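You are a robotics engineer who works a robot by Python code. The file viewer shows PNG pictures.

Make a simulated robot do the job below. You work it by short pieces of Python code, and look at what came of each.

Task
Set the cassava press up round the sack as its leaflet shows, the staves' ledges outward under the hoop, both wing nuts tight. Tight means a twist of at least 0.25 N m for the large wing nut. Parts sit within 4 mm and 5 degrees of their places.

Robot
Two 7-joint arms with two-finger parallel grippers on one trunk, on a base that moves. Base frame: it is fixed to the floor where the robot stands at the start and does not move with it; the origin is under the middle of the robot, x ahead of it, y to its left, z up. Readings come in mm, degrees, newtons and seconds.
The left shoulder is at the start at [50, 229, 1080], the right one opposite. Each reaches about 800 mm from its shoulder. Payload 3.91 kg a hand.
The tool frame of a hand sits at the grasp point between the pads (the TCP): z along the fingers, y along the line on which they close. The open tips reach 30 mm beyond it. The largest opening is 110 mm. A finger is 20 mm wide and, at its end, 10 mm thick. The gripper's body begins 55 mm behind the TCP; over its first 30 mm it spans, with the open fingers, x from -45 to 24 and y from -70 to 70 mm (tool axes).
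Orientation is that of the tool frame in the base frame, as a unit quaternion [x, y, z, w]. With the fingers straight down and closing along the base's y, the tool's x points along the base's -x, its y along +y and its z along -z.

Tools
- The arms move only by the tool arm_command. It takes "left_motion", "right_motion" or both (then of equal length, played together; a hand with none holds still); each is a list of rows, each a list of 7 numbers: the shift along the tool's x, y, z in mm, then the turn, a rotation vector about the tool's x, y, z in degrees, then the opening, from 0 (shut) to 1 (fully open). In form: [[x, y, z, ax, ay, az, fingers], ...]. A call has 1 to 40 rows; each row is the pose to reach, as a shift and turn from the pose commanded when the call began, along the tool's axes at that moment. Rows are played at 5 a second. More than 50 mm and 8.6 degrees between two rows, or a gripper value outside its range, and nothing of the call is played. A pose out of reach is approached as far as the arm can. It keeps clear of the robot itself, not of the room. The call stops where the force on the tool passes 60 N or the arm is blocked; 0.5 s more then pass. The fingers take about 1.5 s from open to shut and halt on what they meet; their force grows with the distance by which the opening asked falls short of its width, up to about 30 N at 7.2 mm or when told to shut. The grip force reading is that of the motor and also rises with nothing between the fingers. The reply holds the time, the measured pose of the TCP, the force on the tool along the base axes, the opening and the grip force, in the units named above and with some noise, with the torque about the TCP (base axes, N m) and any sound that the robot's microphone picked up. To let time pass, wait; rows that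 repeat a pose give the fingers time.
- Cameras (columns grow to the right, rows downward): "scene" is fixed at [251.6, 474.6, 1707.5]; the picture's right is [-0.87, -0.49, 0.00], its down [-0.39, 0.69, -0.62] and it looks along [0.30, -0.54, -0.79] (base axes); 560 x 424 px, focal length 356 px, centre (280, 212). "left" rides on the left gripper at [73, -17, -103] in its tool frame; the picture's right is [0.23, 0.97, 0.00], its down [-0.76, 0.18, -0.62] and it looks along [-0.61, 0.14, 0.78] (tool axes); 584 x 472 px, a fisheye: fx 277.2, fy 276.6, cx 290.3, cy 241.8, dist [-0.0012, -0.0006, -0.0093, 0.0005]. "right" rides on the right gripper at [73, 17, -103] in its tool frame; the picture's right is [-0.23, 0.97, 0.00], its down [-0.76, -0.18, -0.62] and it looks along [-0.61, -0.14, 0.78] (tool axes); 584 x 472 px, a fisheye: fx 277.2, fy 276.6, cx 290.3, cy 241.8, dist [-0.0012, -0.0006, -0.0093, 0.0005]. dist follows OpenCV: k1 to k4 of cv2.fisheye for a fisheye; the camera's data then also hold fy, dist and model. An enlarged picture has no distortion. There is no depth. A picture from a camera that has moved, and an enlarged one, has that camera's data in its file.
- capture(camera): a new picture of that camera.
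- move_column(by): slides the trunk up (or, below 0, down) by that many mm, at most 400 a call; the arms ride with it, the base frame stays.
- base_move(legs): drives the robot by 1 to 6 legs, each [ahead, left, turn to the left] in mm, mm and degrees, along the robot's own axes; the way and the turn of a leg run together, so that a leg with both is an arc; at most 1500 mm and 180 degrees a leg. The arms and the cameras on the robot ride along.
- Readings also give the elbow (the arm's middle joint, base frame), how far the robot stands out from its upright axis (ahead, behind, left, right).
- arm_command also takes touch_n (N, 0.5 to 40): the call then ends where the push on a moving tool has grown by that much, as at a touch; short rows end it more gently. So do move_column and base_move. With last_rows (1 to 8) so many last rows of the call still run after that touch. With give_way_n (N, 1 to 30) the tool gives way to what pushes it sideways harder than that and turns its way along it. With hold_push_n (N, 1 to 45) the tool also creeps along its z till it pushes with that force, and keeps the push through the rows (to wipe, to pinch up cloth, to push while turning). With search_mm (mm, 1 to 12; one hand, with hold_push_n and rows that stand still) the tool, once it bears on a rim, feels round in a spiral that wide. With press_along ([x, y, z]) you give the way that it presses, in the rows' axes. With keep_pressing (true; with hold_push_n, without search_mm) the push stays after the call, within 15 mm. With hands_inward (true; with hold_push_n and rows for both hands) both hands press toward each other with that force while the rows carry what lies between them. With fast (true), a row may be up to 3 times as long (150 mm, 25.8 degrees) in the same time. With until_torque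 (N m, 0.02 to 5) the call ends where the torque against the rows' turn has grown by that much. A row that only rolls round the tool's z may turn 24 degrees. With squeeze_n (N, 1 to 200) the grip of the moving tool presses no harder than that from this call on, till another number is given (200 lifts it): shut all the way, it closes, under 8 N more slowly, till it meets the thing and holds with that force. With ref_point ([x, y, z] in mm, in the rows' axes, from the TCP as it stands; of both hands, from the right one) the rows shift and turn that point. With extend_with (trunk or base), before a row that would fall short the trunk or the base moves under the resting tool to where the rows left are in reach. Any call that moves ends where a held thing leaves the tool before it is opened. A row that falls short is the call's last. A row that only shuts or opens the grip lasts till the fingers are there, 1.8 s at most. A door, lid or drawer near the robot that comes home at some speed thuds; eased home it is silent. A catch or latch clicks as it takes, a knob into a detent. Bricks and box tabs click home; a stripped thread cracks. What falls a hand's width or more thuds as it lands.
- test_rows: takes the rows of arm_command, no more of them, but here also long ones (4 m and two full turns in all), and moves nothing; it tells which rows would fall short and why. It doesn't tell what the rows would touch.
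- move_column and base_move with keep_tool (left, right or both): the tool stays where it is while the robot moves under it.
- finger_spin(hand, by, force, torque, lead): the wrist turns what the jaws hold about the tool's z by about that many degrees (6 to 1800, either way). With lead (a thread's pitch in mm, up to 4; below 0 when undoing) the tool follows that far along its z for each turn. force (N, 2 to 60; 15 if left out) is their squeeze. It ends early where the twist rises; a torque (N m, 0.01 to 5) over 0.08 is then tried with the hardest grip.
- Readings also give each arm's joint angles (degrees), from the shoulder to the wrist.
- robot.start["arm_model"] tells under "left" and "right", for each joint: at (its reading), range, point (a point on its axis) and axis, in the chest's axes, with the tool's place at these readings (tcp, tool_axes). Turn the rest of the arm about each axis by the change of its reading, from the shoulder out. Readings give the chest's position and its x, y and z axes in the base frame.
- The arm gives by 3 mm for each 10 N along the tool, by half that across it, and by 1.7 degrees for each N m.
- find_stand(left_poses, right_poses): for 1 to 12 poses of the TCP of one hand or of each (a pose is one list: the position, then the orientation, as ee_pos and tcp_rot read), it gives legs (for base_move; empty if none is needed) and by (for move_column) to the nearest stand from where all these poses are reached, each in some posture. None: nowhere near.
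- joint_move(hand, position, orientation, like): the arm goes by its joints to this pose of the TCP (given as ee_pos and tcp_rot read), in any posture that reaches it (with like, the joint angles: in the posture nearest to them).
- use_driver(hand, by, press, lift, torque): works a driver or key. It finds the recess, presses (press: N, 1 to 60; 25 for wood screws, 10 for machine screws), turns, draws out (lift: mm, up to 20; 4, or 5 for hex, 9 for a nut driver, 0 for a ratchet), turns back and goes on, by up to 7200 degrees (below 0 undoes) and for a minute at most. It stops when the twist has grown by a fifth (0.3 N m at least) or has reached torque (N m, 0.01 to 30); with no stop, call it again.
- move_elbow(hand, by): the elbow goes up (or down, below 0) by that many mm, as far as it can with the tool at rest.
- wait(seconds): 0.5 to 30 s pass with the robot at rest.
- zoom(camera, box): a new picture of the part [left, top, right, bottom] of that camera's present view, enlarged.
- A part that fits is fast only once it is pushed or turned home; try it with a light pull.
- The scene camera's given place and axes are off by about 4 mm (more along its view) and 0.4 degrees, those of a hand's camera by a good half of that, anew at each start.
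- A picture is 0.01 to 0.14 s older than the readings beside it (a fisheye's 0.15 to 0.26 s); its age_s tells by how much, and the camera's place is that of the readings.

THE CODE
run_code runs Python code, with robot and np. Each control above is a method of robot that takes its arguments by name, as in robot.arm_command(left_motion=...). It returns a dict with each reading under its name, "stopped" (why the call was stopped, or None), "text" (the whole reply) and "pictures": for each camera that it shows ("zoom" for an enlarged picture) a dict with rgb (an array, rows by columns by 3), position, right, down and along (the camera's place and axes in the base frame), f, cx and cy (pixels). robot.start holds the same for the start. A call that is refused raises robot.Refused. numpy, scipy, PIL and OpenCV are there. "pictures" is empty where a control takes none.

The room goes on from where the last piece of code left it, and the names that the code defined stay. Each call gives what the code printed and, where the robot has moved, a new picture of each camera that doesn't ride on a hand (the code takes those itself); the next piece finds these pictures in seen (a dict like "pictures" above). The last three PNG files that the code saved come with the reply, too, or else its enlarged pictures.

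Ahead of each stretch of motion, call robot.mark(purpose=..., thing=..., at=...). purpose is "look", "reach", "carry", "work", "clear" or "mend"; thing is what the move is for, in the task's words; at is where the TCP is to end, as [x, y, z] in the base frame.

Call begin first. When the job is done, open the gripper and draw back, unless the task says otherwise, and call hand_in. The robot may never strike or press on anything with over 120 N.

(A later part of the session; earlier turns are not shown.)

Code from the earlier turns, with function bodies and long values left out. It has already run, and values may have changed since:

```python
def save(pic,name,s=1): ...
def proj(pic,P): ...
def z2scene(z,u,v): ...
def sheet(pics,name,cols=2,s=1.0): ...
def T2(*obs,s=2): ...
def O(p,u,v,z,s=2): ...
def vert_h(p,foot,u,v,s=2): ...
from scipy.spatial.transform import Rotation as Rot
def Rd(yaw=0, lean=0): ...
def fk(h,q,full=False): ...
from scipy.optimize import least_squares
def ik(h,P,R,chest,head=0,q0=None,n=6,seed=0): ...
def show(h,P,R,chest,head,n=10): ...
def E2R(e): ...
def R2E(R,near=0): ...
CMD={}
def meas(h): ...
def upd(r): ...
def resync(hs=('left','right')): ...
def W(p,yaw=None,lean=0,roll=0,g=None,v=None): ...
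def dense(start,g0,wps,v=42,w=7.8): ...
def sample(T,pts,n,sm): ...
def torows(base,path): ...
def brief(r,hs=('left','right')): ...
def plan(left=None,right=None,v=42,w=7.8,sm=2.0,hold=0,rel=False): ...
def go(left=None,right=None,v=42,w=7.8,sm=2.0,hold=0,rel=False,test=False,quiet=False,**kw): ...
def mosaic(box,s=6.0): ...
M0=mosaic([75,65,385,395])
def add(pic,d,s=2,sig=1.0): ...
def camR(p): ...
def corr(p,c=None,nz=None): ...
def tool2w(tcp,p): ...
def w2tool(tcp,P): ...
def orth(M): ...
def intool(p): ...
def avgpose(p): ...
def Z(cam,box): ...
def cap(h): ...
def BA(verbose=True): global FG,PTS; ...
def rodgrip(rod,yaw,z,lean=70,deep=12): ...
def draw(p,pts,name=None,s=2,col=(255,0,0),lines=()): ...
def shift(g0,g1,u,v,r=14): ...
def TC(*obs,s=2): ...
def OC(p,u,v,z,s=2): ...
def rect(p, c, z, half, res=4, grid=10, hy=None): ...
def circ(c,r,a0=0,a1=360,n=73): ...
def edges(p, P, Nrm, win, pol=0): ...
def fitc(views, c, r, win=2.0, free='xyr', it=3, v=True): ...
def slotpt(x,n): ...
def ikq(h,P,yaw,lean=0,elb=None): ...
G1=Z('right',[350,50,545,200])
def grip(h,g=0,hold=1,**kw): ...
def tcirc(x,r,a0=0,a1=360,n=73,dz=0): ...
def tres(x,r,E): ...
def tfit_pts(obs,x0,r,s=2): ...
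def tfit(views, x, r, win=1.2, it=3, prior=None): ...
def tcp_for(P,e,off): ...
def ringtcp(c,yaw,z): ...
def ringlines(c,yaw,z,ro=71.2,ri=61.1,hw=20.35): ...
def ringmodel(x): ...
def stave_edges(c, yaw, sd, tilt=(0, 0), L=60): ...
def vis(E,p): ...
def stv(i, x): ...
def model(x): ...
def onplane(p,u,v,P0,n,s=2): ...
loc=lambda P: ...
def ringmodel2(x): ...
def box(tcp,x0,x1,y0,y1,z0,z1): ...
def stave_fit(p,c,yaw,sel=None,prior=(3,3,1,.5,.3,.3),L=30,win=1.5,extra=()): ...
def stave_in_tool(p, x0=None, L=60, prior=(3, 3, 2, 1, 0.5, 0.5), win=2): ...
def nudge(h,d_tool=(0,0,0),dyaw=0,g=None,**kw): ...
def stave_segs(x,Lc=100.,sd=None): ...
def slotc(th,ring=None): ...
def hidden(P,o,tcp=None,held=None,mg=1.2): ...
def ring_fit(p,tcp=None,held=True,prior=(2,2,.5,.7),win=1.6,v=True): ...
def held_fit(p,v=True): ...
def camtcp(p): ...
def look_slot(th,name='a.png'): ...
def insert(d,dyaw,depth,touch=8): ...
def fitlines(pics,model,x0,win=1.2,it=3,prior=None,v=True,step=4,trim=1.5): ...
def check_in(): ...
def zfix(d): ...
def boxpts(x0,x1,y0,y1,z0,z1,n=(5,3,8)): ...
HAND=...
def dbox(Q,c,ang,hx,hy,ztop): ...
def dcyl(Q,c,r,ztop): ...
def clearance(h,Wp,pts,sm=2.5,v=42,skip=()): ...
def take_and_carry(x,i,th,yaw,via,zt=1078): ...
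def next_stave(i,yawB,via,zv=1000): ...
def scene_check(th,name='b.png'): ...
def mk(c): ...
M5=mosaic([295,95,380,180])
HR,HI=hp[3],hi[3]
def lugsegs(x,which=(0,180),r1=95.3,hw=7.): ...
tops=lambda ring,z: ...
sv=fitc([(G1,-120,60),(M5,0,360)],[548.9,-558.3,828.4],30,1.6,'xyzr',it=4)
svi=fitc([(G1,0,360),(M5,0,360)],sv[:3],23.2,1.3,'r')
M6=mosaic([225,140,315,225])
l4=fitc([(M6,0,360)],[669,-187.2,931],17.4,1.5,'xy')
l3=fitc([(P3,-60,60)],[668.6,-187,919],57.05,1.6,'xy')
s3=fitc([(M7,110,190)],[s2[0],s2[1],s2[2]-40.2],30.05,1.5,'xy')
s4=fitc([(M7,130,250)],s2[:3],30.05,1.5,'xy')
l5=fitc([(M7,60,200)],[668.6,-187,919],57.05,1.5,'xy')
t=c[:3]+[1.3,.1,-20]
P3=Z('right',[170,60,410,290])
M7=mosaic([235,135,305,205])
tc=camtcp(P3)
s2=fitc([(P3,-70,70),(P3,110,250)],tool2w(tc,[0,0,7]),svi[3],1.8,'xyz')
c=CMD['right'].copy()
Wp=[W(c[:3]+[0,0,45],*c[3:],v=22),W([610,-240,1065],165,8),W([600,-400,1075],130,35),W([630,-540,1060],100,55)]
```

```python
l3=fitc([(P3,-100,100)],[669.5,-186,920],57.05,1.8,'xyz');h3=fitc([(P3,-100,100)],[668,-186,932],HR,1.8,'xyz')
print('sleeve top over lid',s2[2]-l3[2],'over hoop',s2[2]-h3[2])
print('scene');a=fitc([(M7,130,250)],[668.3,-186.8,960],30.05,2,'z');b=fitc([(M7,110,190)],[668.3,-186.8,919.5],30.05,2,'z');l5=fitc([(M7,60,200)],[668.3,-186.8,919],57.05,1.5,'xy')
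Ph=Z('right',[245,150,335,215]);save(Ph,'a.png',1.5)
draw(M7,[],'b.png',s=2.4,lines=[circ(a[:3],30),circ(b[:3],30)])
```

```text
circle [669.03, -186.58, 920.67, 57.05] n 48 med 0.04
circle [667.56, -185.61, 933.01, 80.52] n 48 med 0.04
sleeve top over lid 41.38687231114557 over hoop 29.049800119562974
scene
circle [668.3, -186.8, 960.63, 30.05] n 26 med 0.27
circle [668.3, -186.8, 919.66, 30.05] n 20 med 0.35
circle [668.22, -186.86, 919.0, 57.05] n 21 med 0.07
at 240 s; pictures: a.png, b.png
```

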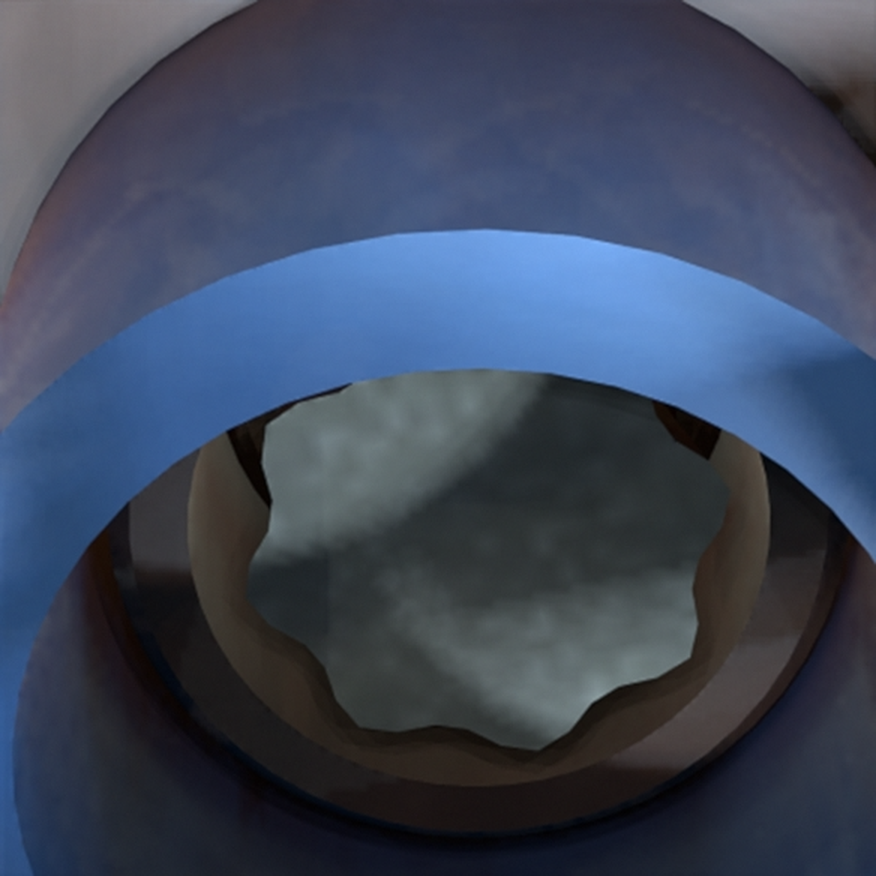

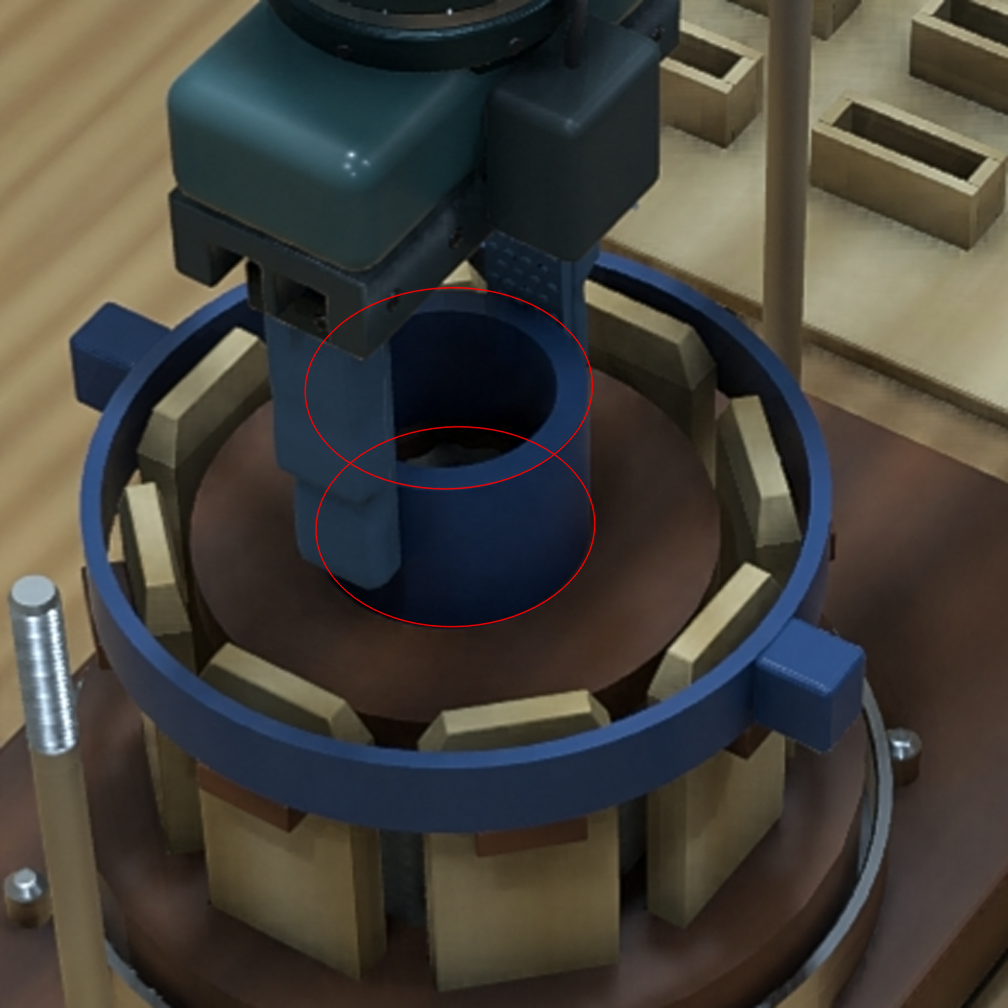

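```python
HB=Z('left',[120,0,420,280]);tc=camtcp(HB)
def barsegs(x,L=160.5,w=24.):
    R=Rot.from_euler('z',x[3],degrees=True)*Rot.from_rotvec(np.radians([x[4],x[5],0]));P=lambda a,b,c=0:np.array(x[:3])+R.apply([a,b,c])
    S=[]
    for s in(-1,1):
        for y0,y1 in((30,95),(95,L),(-95,-30),(-L,-95)): S.append((P(s*w,y0),P(s*w,y1)))     #0-7
    S+=[(P(-w,L),P(w,L)),(P(-w,-L),P(w,-L))]                                                   #8,9
    for yy in(135,-135):
        c=[P(6.3*np.cos(a),yy+6.3*np.sin(a)) for a in np.linspace(0,2*np.pi,13)];S+=list(zip(c,c[1:]))  #10-21, 22-33
    return S
xb=fitlines([(HB,lambda j:j in(0,1,4,5,8) or 10<=j<22),M0],lambda x:barsegs(x,x[6],x[7]),[601,258.5,812,.57,0,0,160.5,24],win=1.5,it=4,prior=[3,3,1,1,.1,.1,2,1],trim=.6)
draw(HB,[],'a.png',s=1.5,lines=[list(s) for s in barsegs(xb,xb[6],xb[7])])
c=CMD['right'].copy()
robot.mark(purpose='clear',thing='sleeve',at=[630,-540,1060])
go(right=[W(c[:3],*c[3:],g=.66)],sm=1,quiet=True,hold=1)
go(right=[W(c[:3]+[0,0,45],*c[3:],v=22),W([610,-240,1065],165,8),W([600,-400,1075],130,35,g=.9),W([630,-540,1060],100,55,g=1)],sm=2.5)
t=np.array([xb[0],xb[1],823.])
robot.mark(purpose='reach',thing='bar',at=t.round(0).tolist())
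go(left=[W(t+[0,0,30],-90+xb[3],g=.6),W(t,-90+xb[3],g=.57,v=16)],v=25,sm=2,hold=1)
HB=Z('left',[120,0,420,280]);tc=camtcp(HB)
xb2=fitlines([(HB,lambda j:j in(0,1,4,5,8) or 10<=j<22)],lambda x:barsegs(x,xb[6],xb[7]),xb[:6],win=2,it=4,prior=[3,3,1,1,.1,.1],trim=.6);print(w2tool(tc,xb2[:3]),tc)
draw(HB,[],'b.png',s=1.5,lines=[list(s) for s in barsegs(xb2,xb[6],xb[7])]);save(cap('right'),'c.png',1.5)
```

```text
fit [600.36, 258.58, 813.61, 0.46, 0.0, 0.0, 159.86, 23.95] n 251 med 0.06
t 246.5 stopped: None
  right [ 632.1 -541.8 1057.5  100.    55.     0.1] F [-0.3  0.4  0. ] T [-0.01, -0.03, -0.02] w 108.3 gf 0.1 q [84, 72, -76, 77, 142, -101, -88]
  >> right joints allow a turn about the tool's z of: [270.0, -90.0] | stops so far: 1
t 248.4 stopped: None
  left [600.5 258.  823.1 -89.6   0.1  -0.1] F [ 0.4 -0.1 -0.3] T [0.01, -0.01, -0.02] w 62.9 gf 0.0 q [82, 84, -104, 107, 83, -70, -63]
  >> left joints allow a turn about the tool's z of: [110.0, -230.0] | stops so far: 1
fit [600.25, 258.57, 812.22, 0.22, -0.02, 0.01] n 37 med 0.06
[ 0.4  0.1 10.3] [600.2 258.2 822.6 -89.6   0.1  -0.1]
at 248 s; pictures: scene, a.png, b.png, c.png
```

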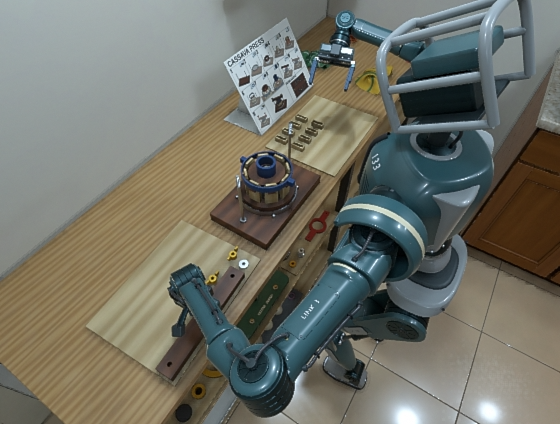

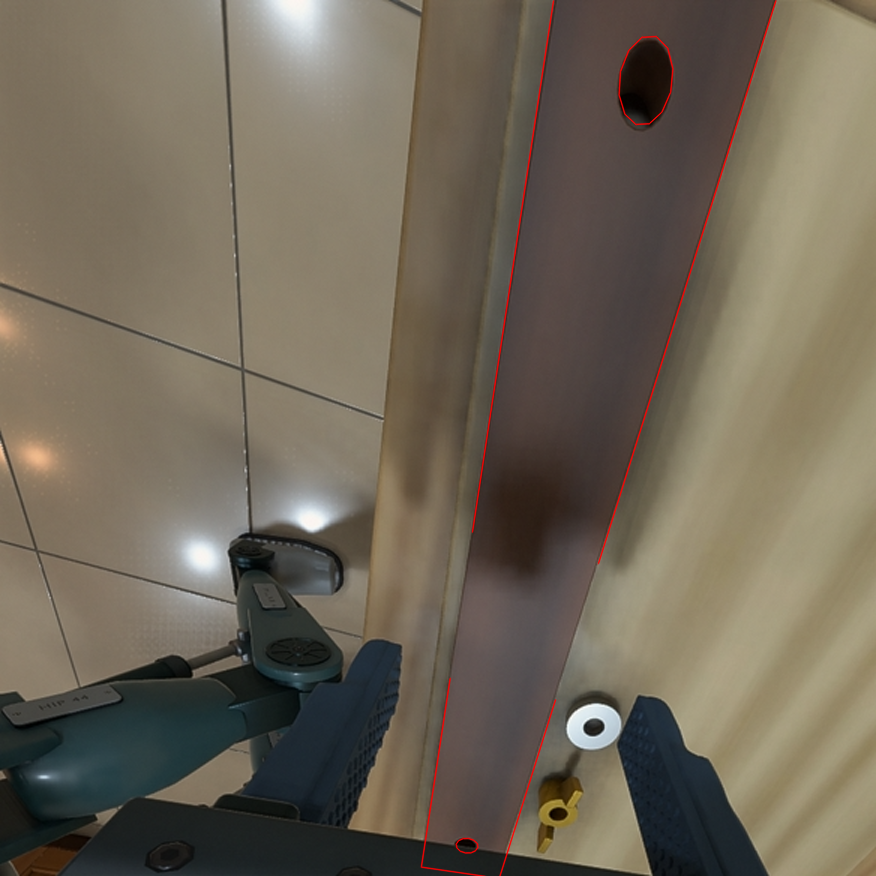

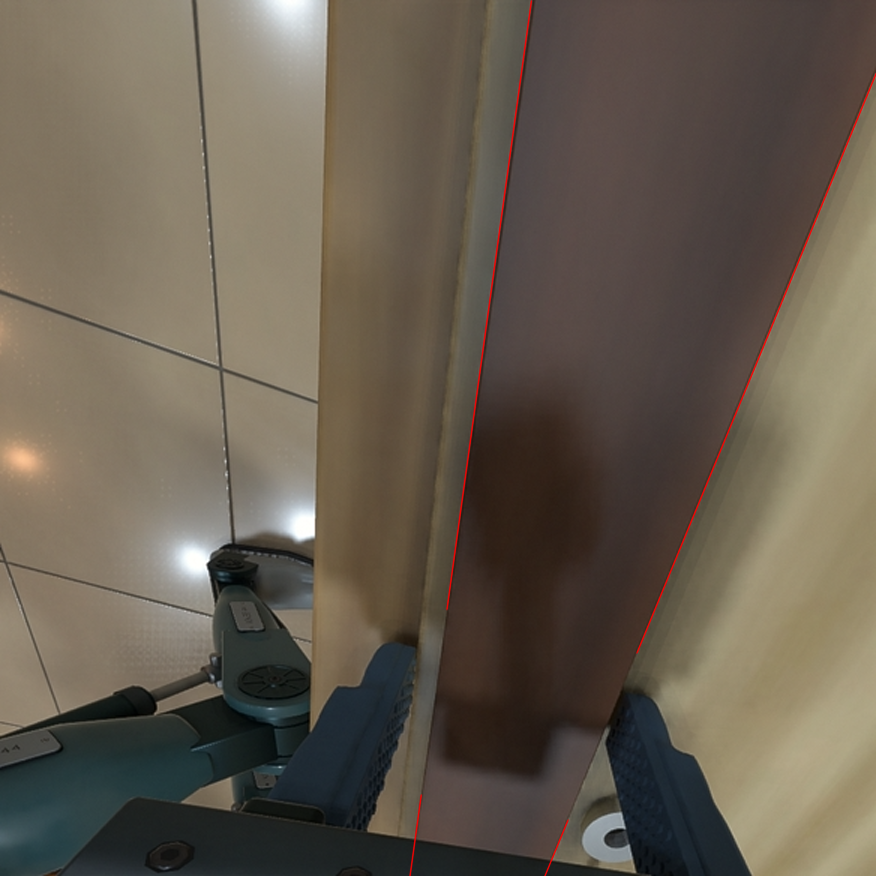

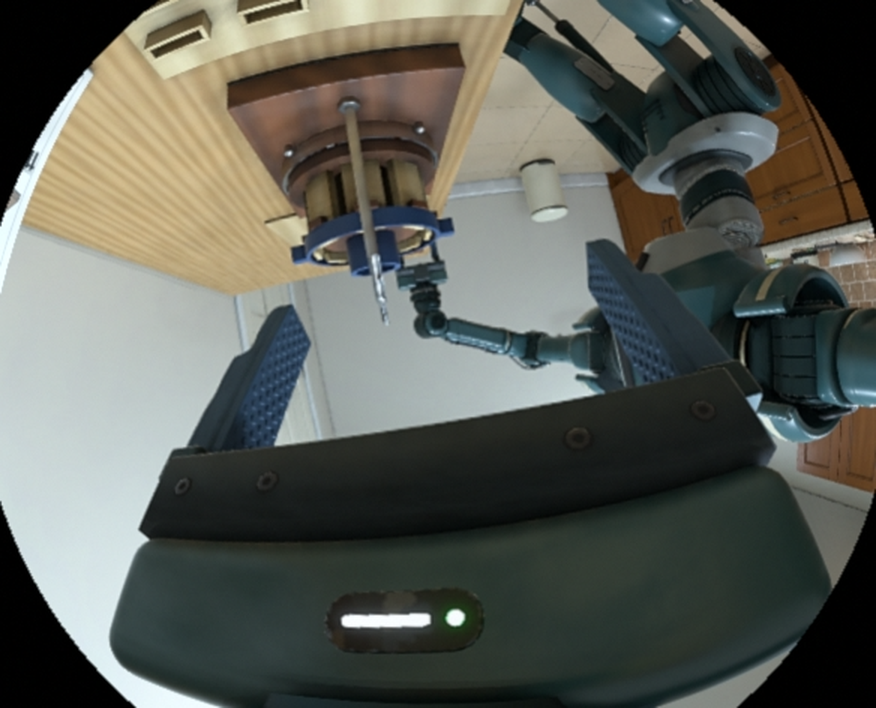

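```python
RV=Z('right',[225,160,290,225]);RW=Z('right',[185,60,315,225]);M8=mosaic([222,112,315,225])
save(RV,'a.png',2);save(RW,'b.png',2);save(M8,'c.png',2)
grip('left',0);BG=meas('left')
```

```text
t 249.4 stopped: None
  left [600.6 257.9 823.1 -89.6   0.1  -0.1] F [ 0.2 -0.1  0.4] T [0.03, 0.04, -0.03] w 47.3 gf 29.2 q [82, 84, -104, 107, 83, -70, -63]
  >> left joints allow a turn about the tool's z of: [110.0, -230.0] | stops so far: 1
at 249 s; pictures: scene, a.png, b.png, c.png
```

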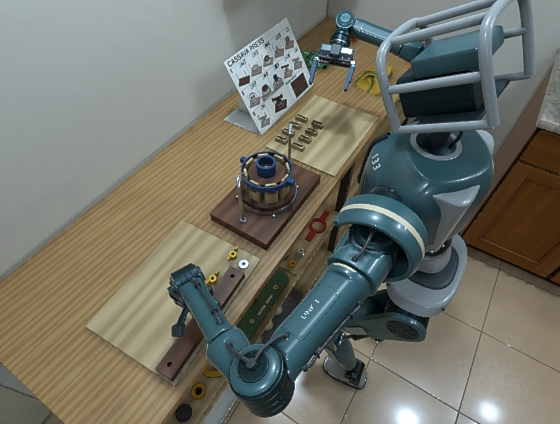

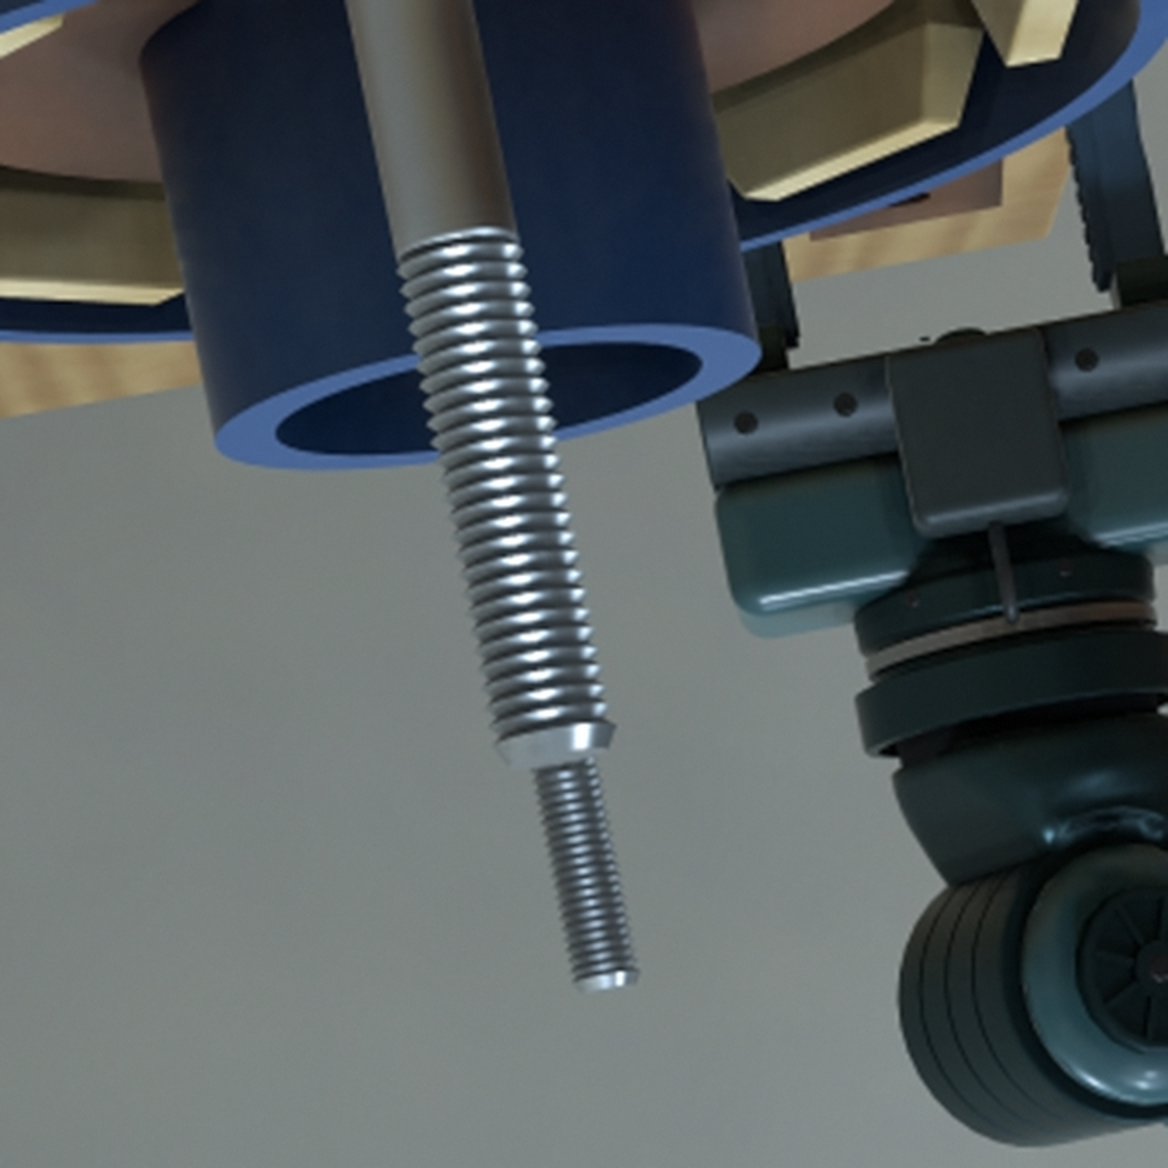

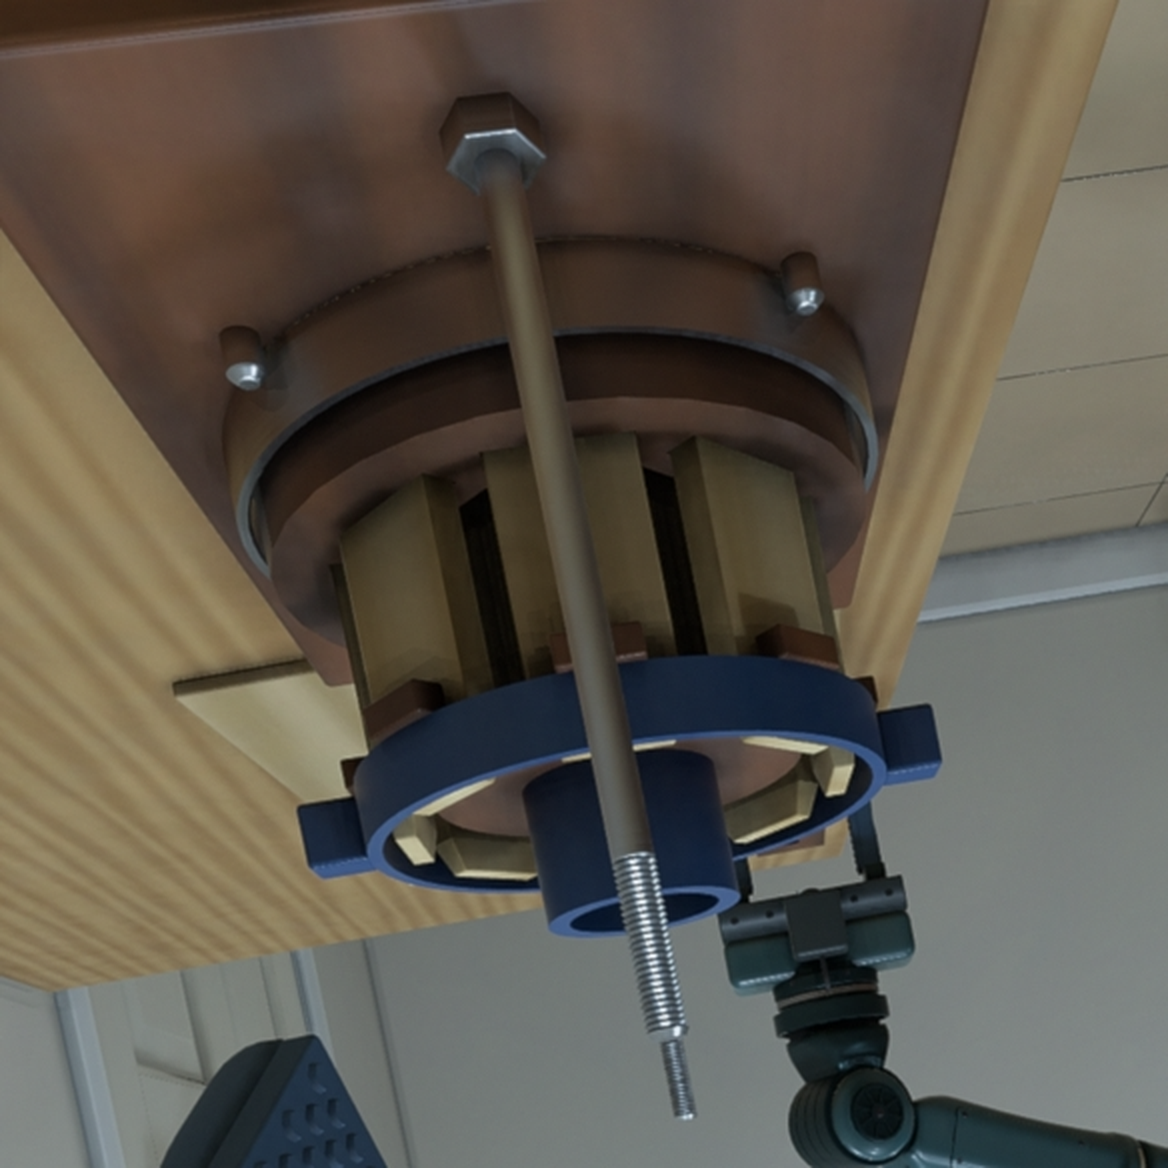

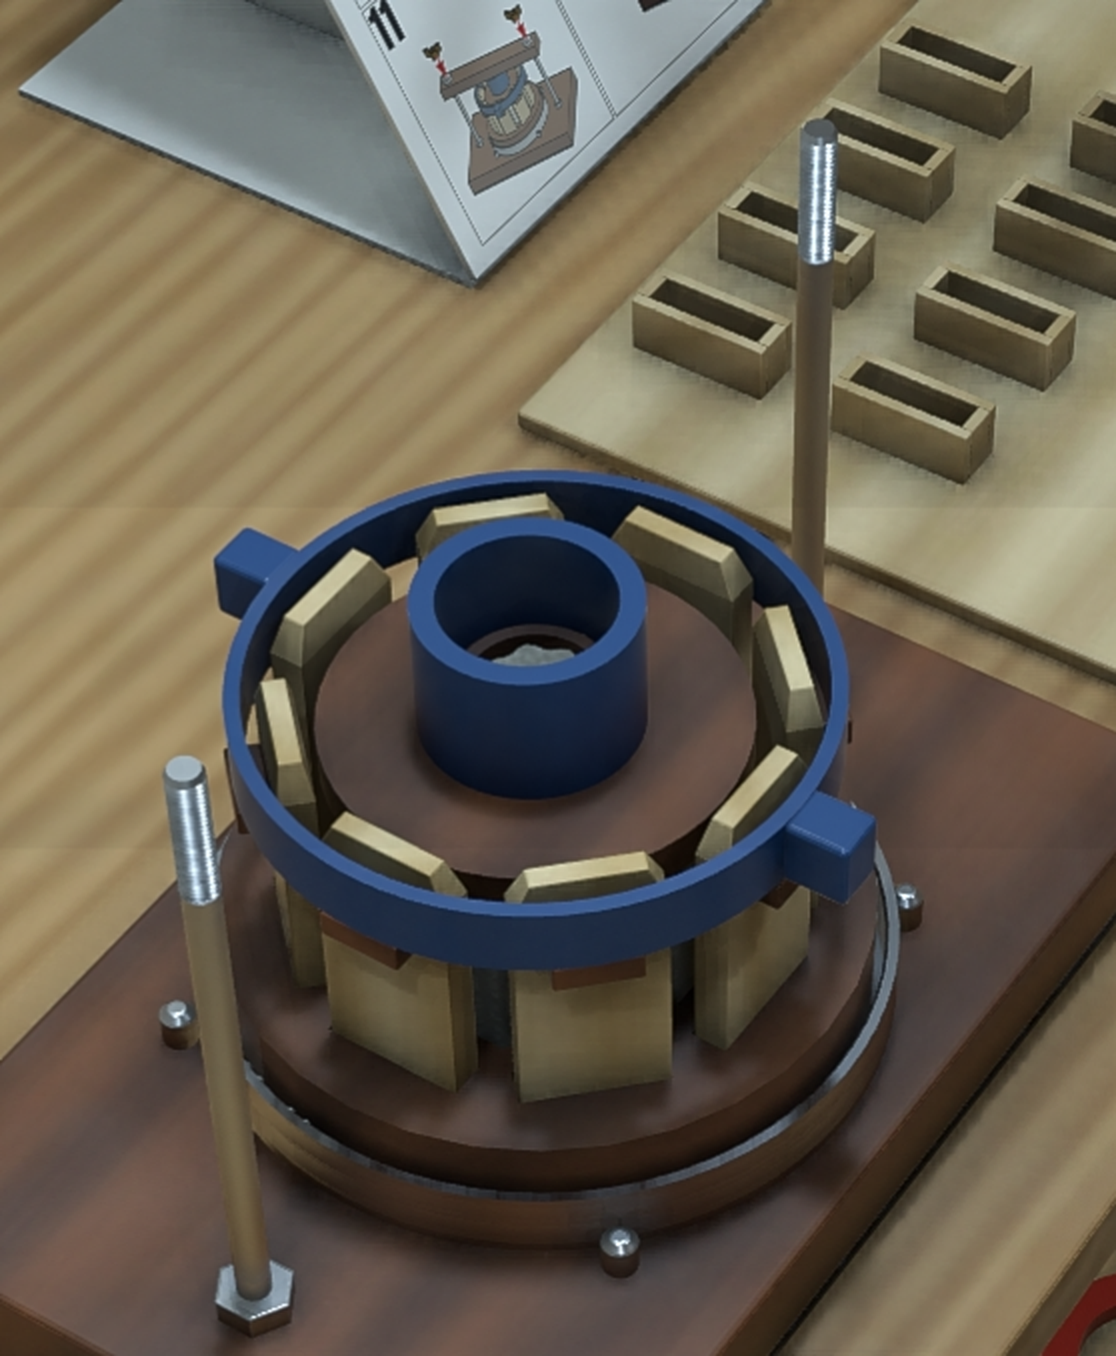

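```python
tR=TC((RV,558,760),(M8,819,131));tL=TC((RV,608,987),(M8,184,769));print(tR,tL,np.linalg.norm(tR[0]-tL[0]))
tR,tL=tR[0],tL[0];BC=(tR+tL)/2;BYAW=-np.degrees(np.arctan2(*(tL-tR)[:2]));print(BC,BYAW)
yaw=-90+BYAW+.15;offb=np.array([.3,0,10.6])
t=tcp_for([BC[0],BC[1],BC[2]+24+6],[yaw,0,0],offb)
Wp=[W([602,252,960],-90),W([625,170,1072],-91),W([t[0],t[1]+4,1074],yaw),W(t,yaw,v=12)]
BAR=boxpts(-160,160,-24,24,10,35,(65,9,2))
print(clearance('left',Wp,BAR,sm=3.5,v=36))
assert 'every row' in go(left=Wp,sm=3.5,v=36,test=True)['text']
robot.mark(purpose='carry',thing='bar',at=t.round(0).tolist())
go(left=Wp,sm=3.5,v=36,hold=1)
RV=Z('right',[215,170,305,260]);M9=mosaic([215,95,325,215]);m=meas('left')
x0=np.r_[tool2w(m,offb),m[3]+90-.15,0,0];Lb=[list(s) for s in barsegs(x0,xb[6],xb[7])]
draw(RV,[tR,tL],'a.png',lines=Lb);draw(M9,[tR,tL],'b.png',s=1.8,lines=Lb)
```

```text
(array([ 660.3, -321.6, 1016.5]), array([0.7, 0.7])) (array([ 677.1,  -53. , 1016.8]), array([0.3, 0.3])) 269.1294875815858
[ 668.7 -187.3 1016.6] -3.5668486338134757
{'rod0': 5.2, 'rod1': 5.2}
23 rows: every row is in reach
t 254.3 stopped: None
  left [ 668.2 -187.8 1059.4  -93.4   -0.     0. ] F [-0.1  0.2 -3.4] T [-0.01, -0.04, 0.0] w 47.3 gf 29.3 q [105, 12, -88, 84, 104, -96, -18]
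  >> left joints allow a turn about the tool's z of: [150.0, -220.0] | stops so far: 1
at 254 s; pictures: scene, a.png, b.png
```

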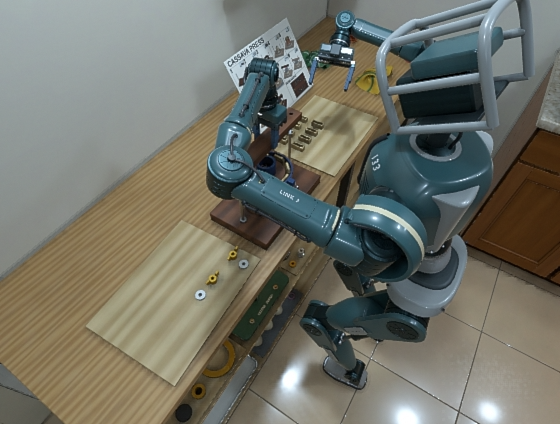

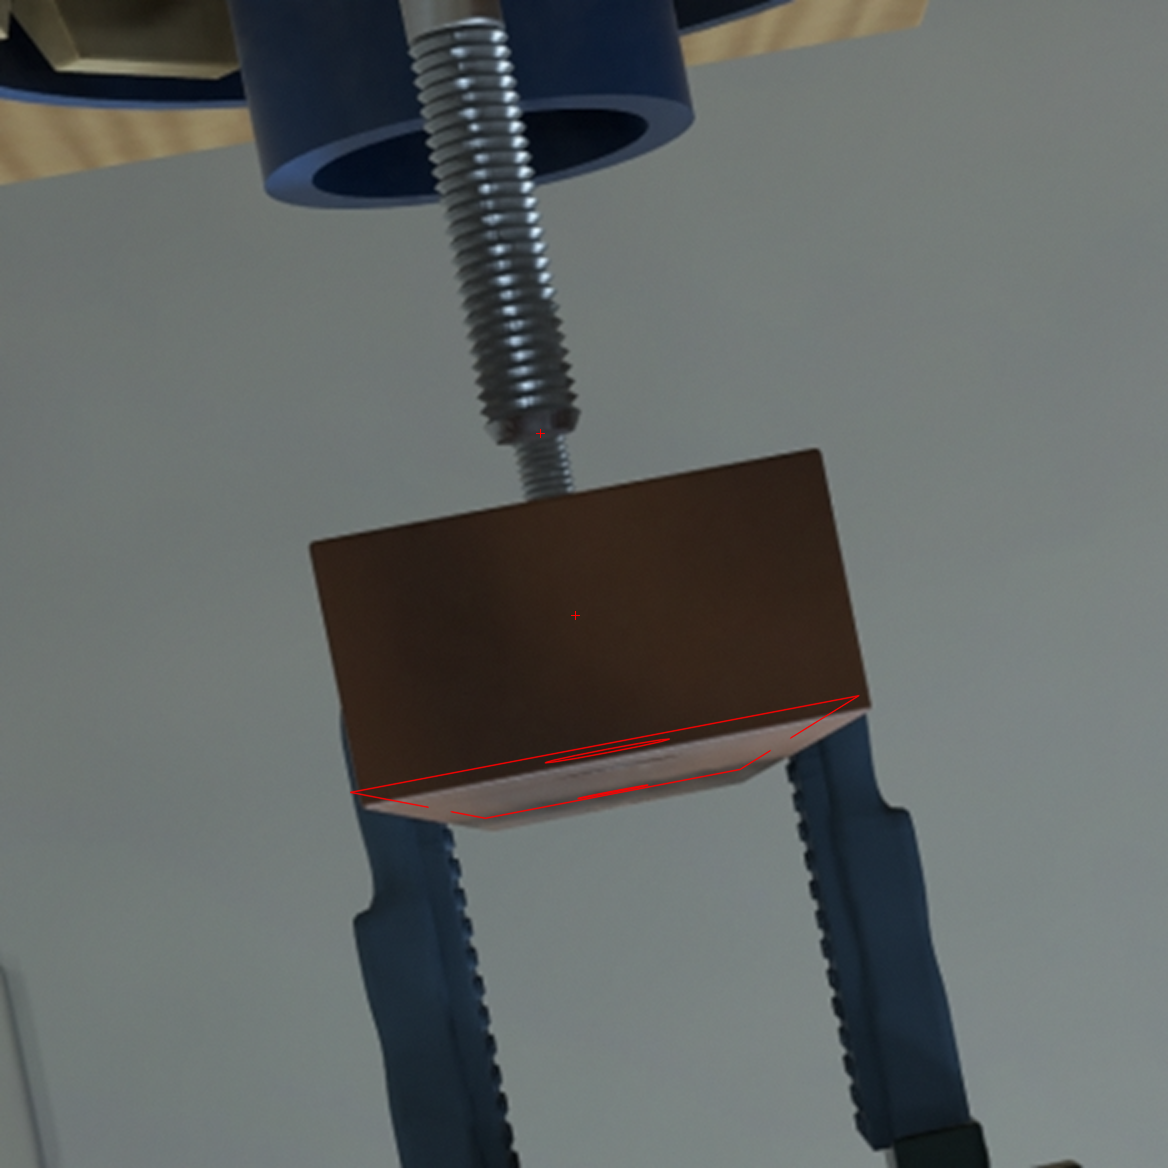

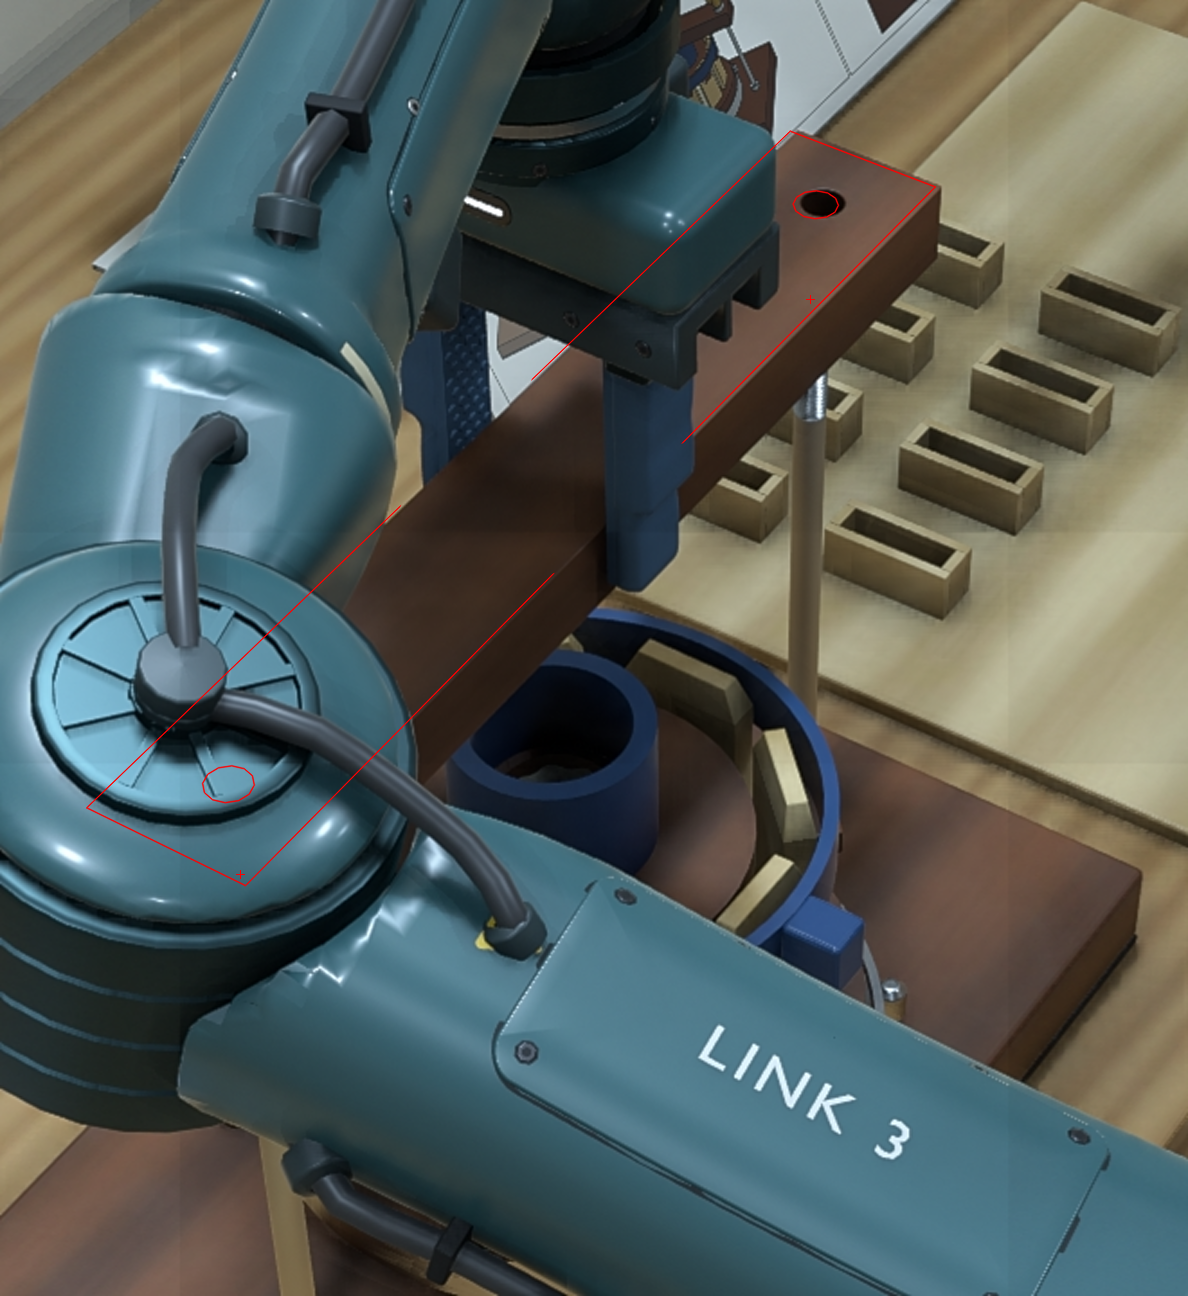

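```python
def barpt(x,p): return np.array(x[:3])+(Rot.from_euler('z',x[3],degrees=True)*Rot.from_rotvec(np.radians([x[4],x[5],0]))).apply(p)
ob=[(RV,2,(24,-160,0),(364.5,807)),(RV,2,(-24,-160,0),(871.5,707)),(RV,2,(24,-160,-24),(309.5,543.5)),(RV,2,(-24,-160,-24),(820.5,448.5)),(RV,2,(24,160,0),(494,830)),(RV,2,(-24,160,0),(747,782)),
    (M9,1.8,(0,-135,0),(823,203)),(M9,1.8,(24,-160,0),(797,129)),(M9,1.8,(-24,-160,0),(942,187))]
s=least_squares(lambda x:np.concatenate([proj(corr(p),barpt(x,P))-np.array(uv)/k for p,k,P,uv in ob]),x0)
print(s.x.round(2).tolist(),s.fun.round(1))
hR=barpt(s.x,(0,-135,-24));hL=barpt(s.x,(0,135,-24));print('R',tR-hR,'L',tL-hL)
rr=onplane(RV,538.5,436,tR,np.array([0,1.,0]));print('tip now',rr)
```

```text
[667.16, -188.1, 1050.58, -3.57, 0.25, -0.32] [-0.6 -1.9  0.7 -1.9  0.4  1.6  0.8  0.8 -0.5  0.6  0.5 -0.7 -1.5 -1.
 -1.2 -1.  -1.  -1.7]
R [ 1.4  1.2 -9.5] L [  1.4   0.3 -10.4]
tip now [ 660.5 -321.6 1016.6]
at 254 s; pictures: none, as the robot has not moved
```

```python
c=CMD['left'].copy();t=c[:3]+[1.6,.7,-70]
robot.mark(purpose='carry',thing='bar',at=t.round(0).tolist())
go(left=[W(c[:3]+[1.6,.7,-7],*c[3:],v=3),W(t,*c[3:])],v=4.8,sm=1,touch_n=9,hold=1)
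RV=Z('right',[205,140,305,240]);M9=mosaic([225,105,325,215])
sheet([RV,M9],'a.png',2,1.2)
```

```text
t 258.4 stopped: stopped in row 18 (left hand): the force on the tool changed by as much as was asked; the commanded pose now lies on the row's line, as far along as the tool got
  left [ 669.5 -187.8  995.7  -93.4   -0.     0. ] F [-0.5  0.  -1.7] T [0.0, 0.04, -0.02] w 47.3 gf 29.6 q [100, 13, -92, 88, 99, -90, -16]
  >> left joints allow a turn about the tool's z of: [150.0, -190.0] | stops so far: 1 | stopped in row 18 (left hand): the force on the tool changed by as much as was asked; the commanded pose now lies on the row's line, as far along as the tool got
at 258 s; pictures: scene, a.png
```

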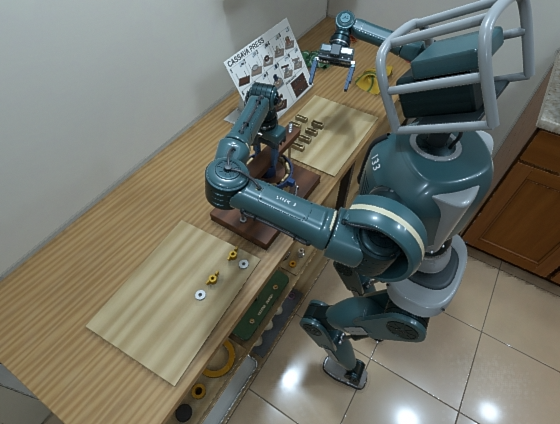

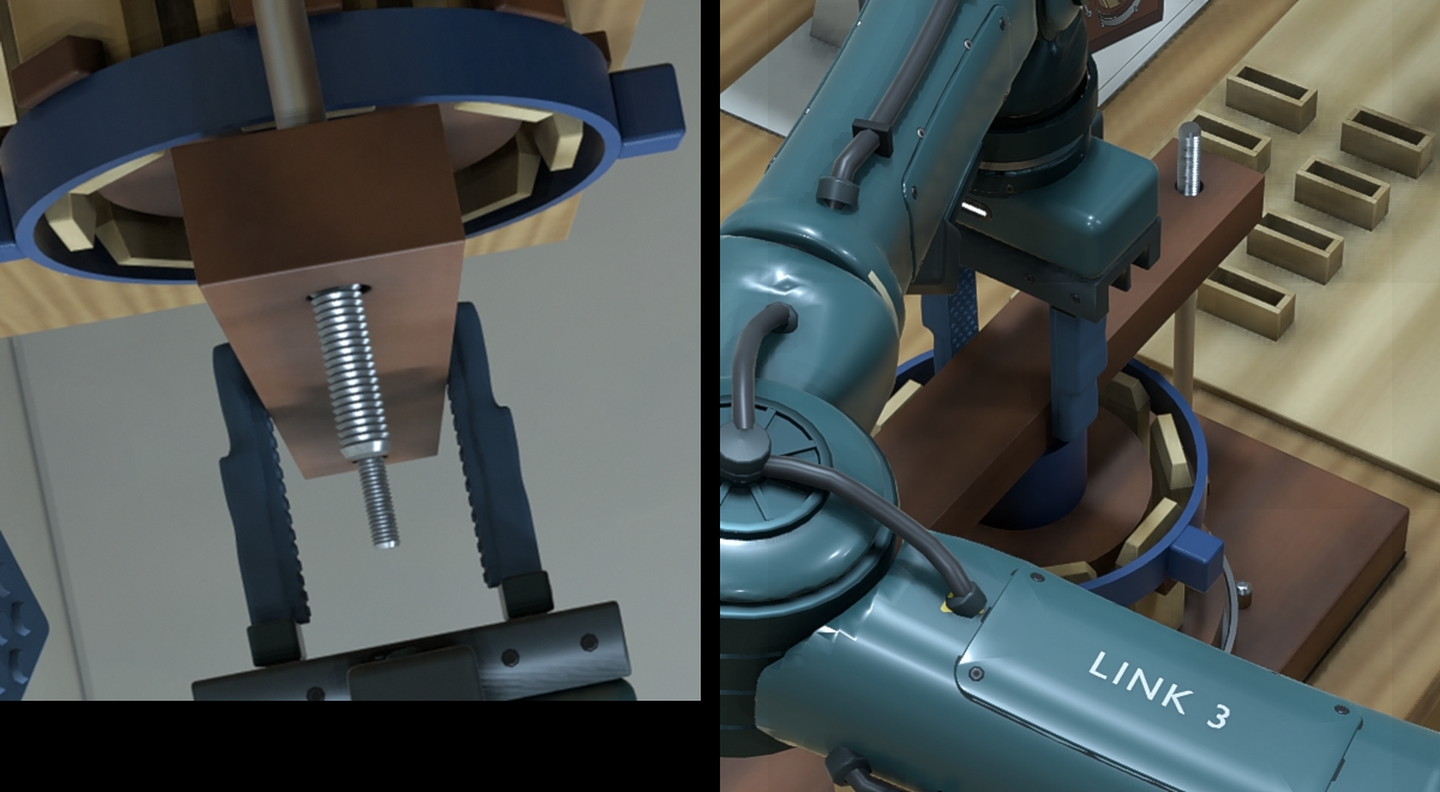

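```python
s=Z('scene',[0,0,560,424]);save(s,'a.png',2)
q=corr(s)
for k in ['w1','w2','n1','n2']: print(k,proj(q,PTS[k]))
m=mosaic([130,170,230,260]);save(m,'b.png',1.6)
l=cap('left');save(l,'c.png',1.6)
```

```text
w1 [243.1 263.6]
w2 [200.  294.6]
n1 [232.4 253.8]
n2 [212.1 278. ]
at 258 s; pictures: a.png, b.png, c.png
```

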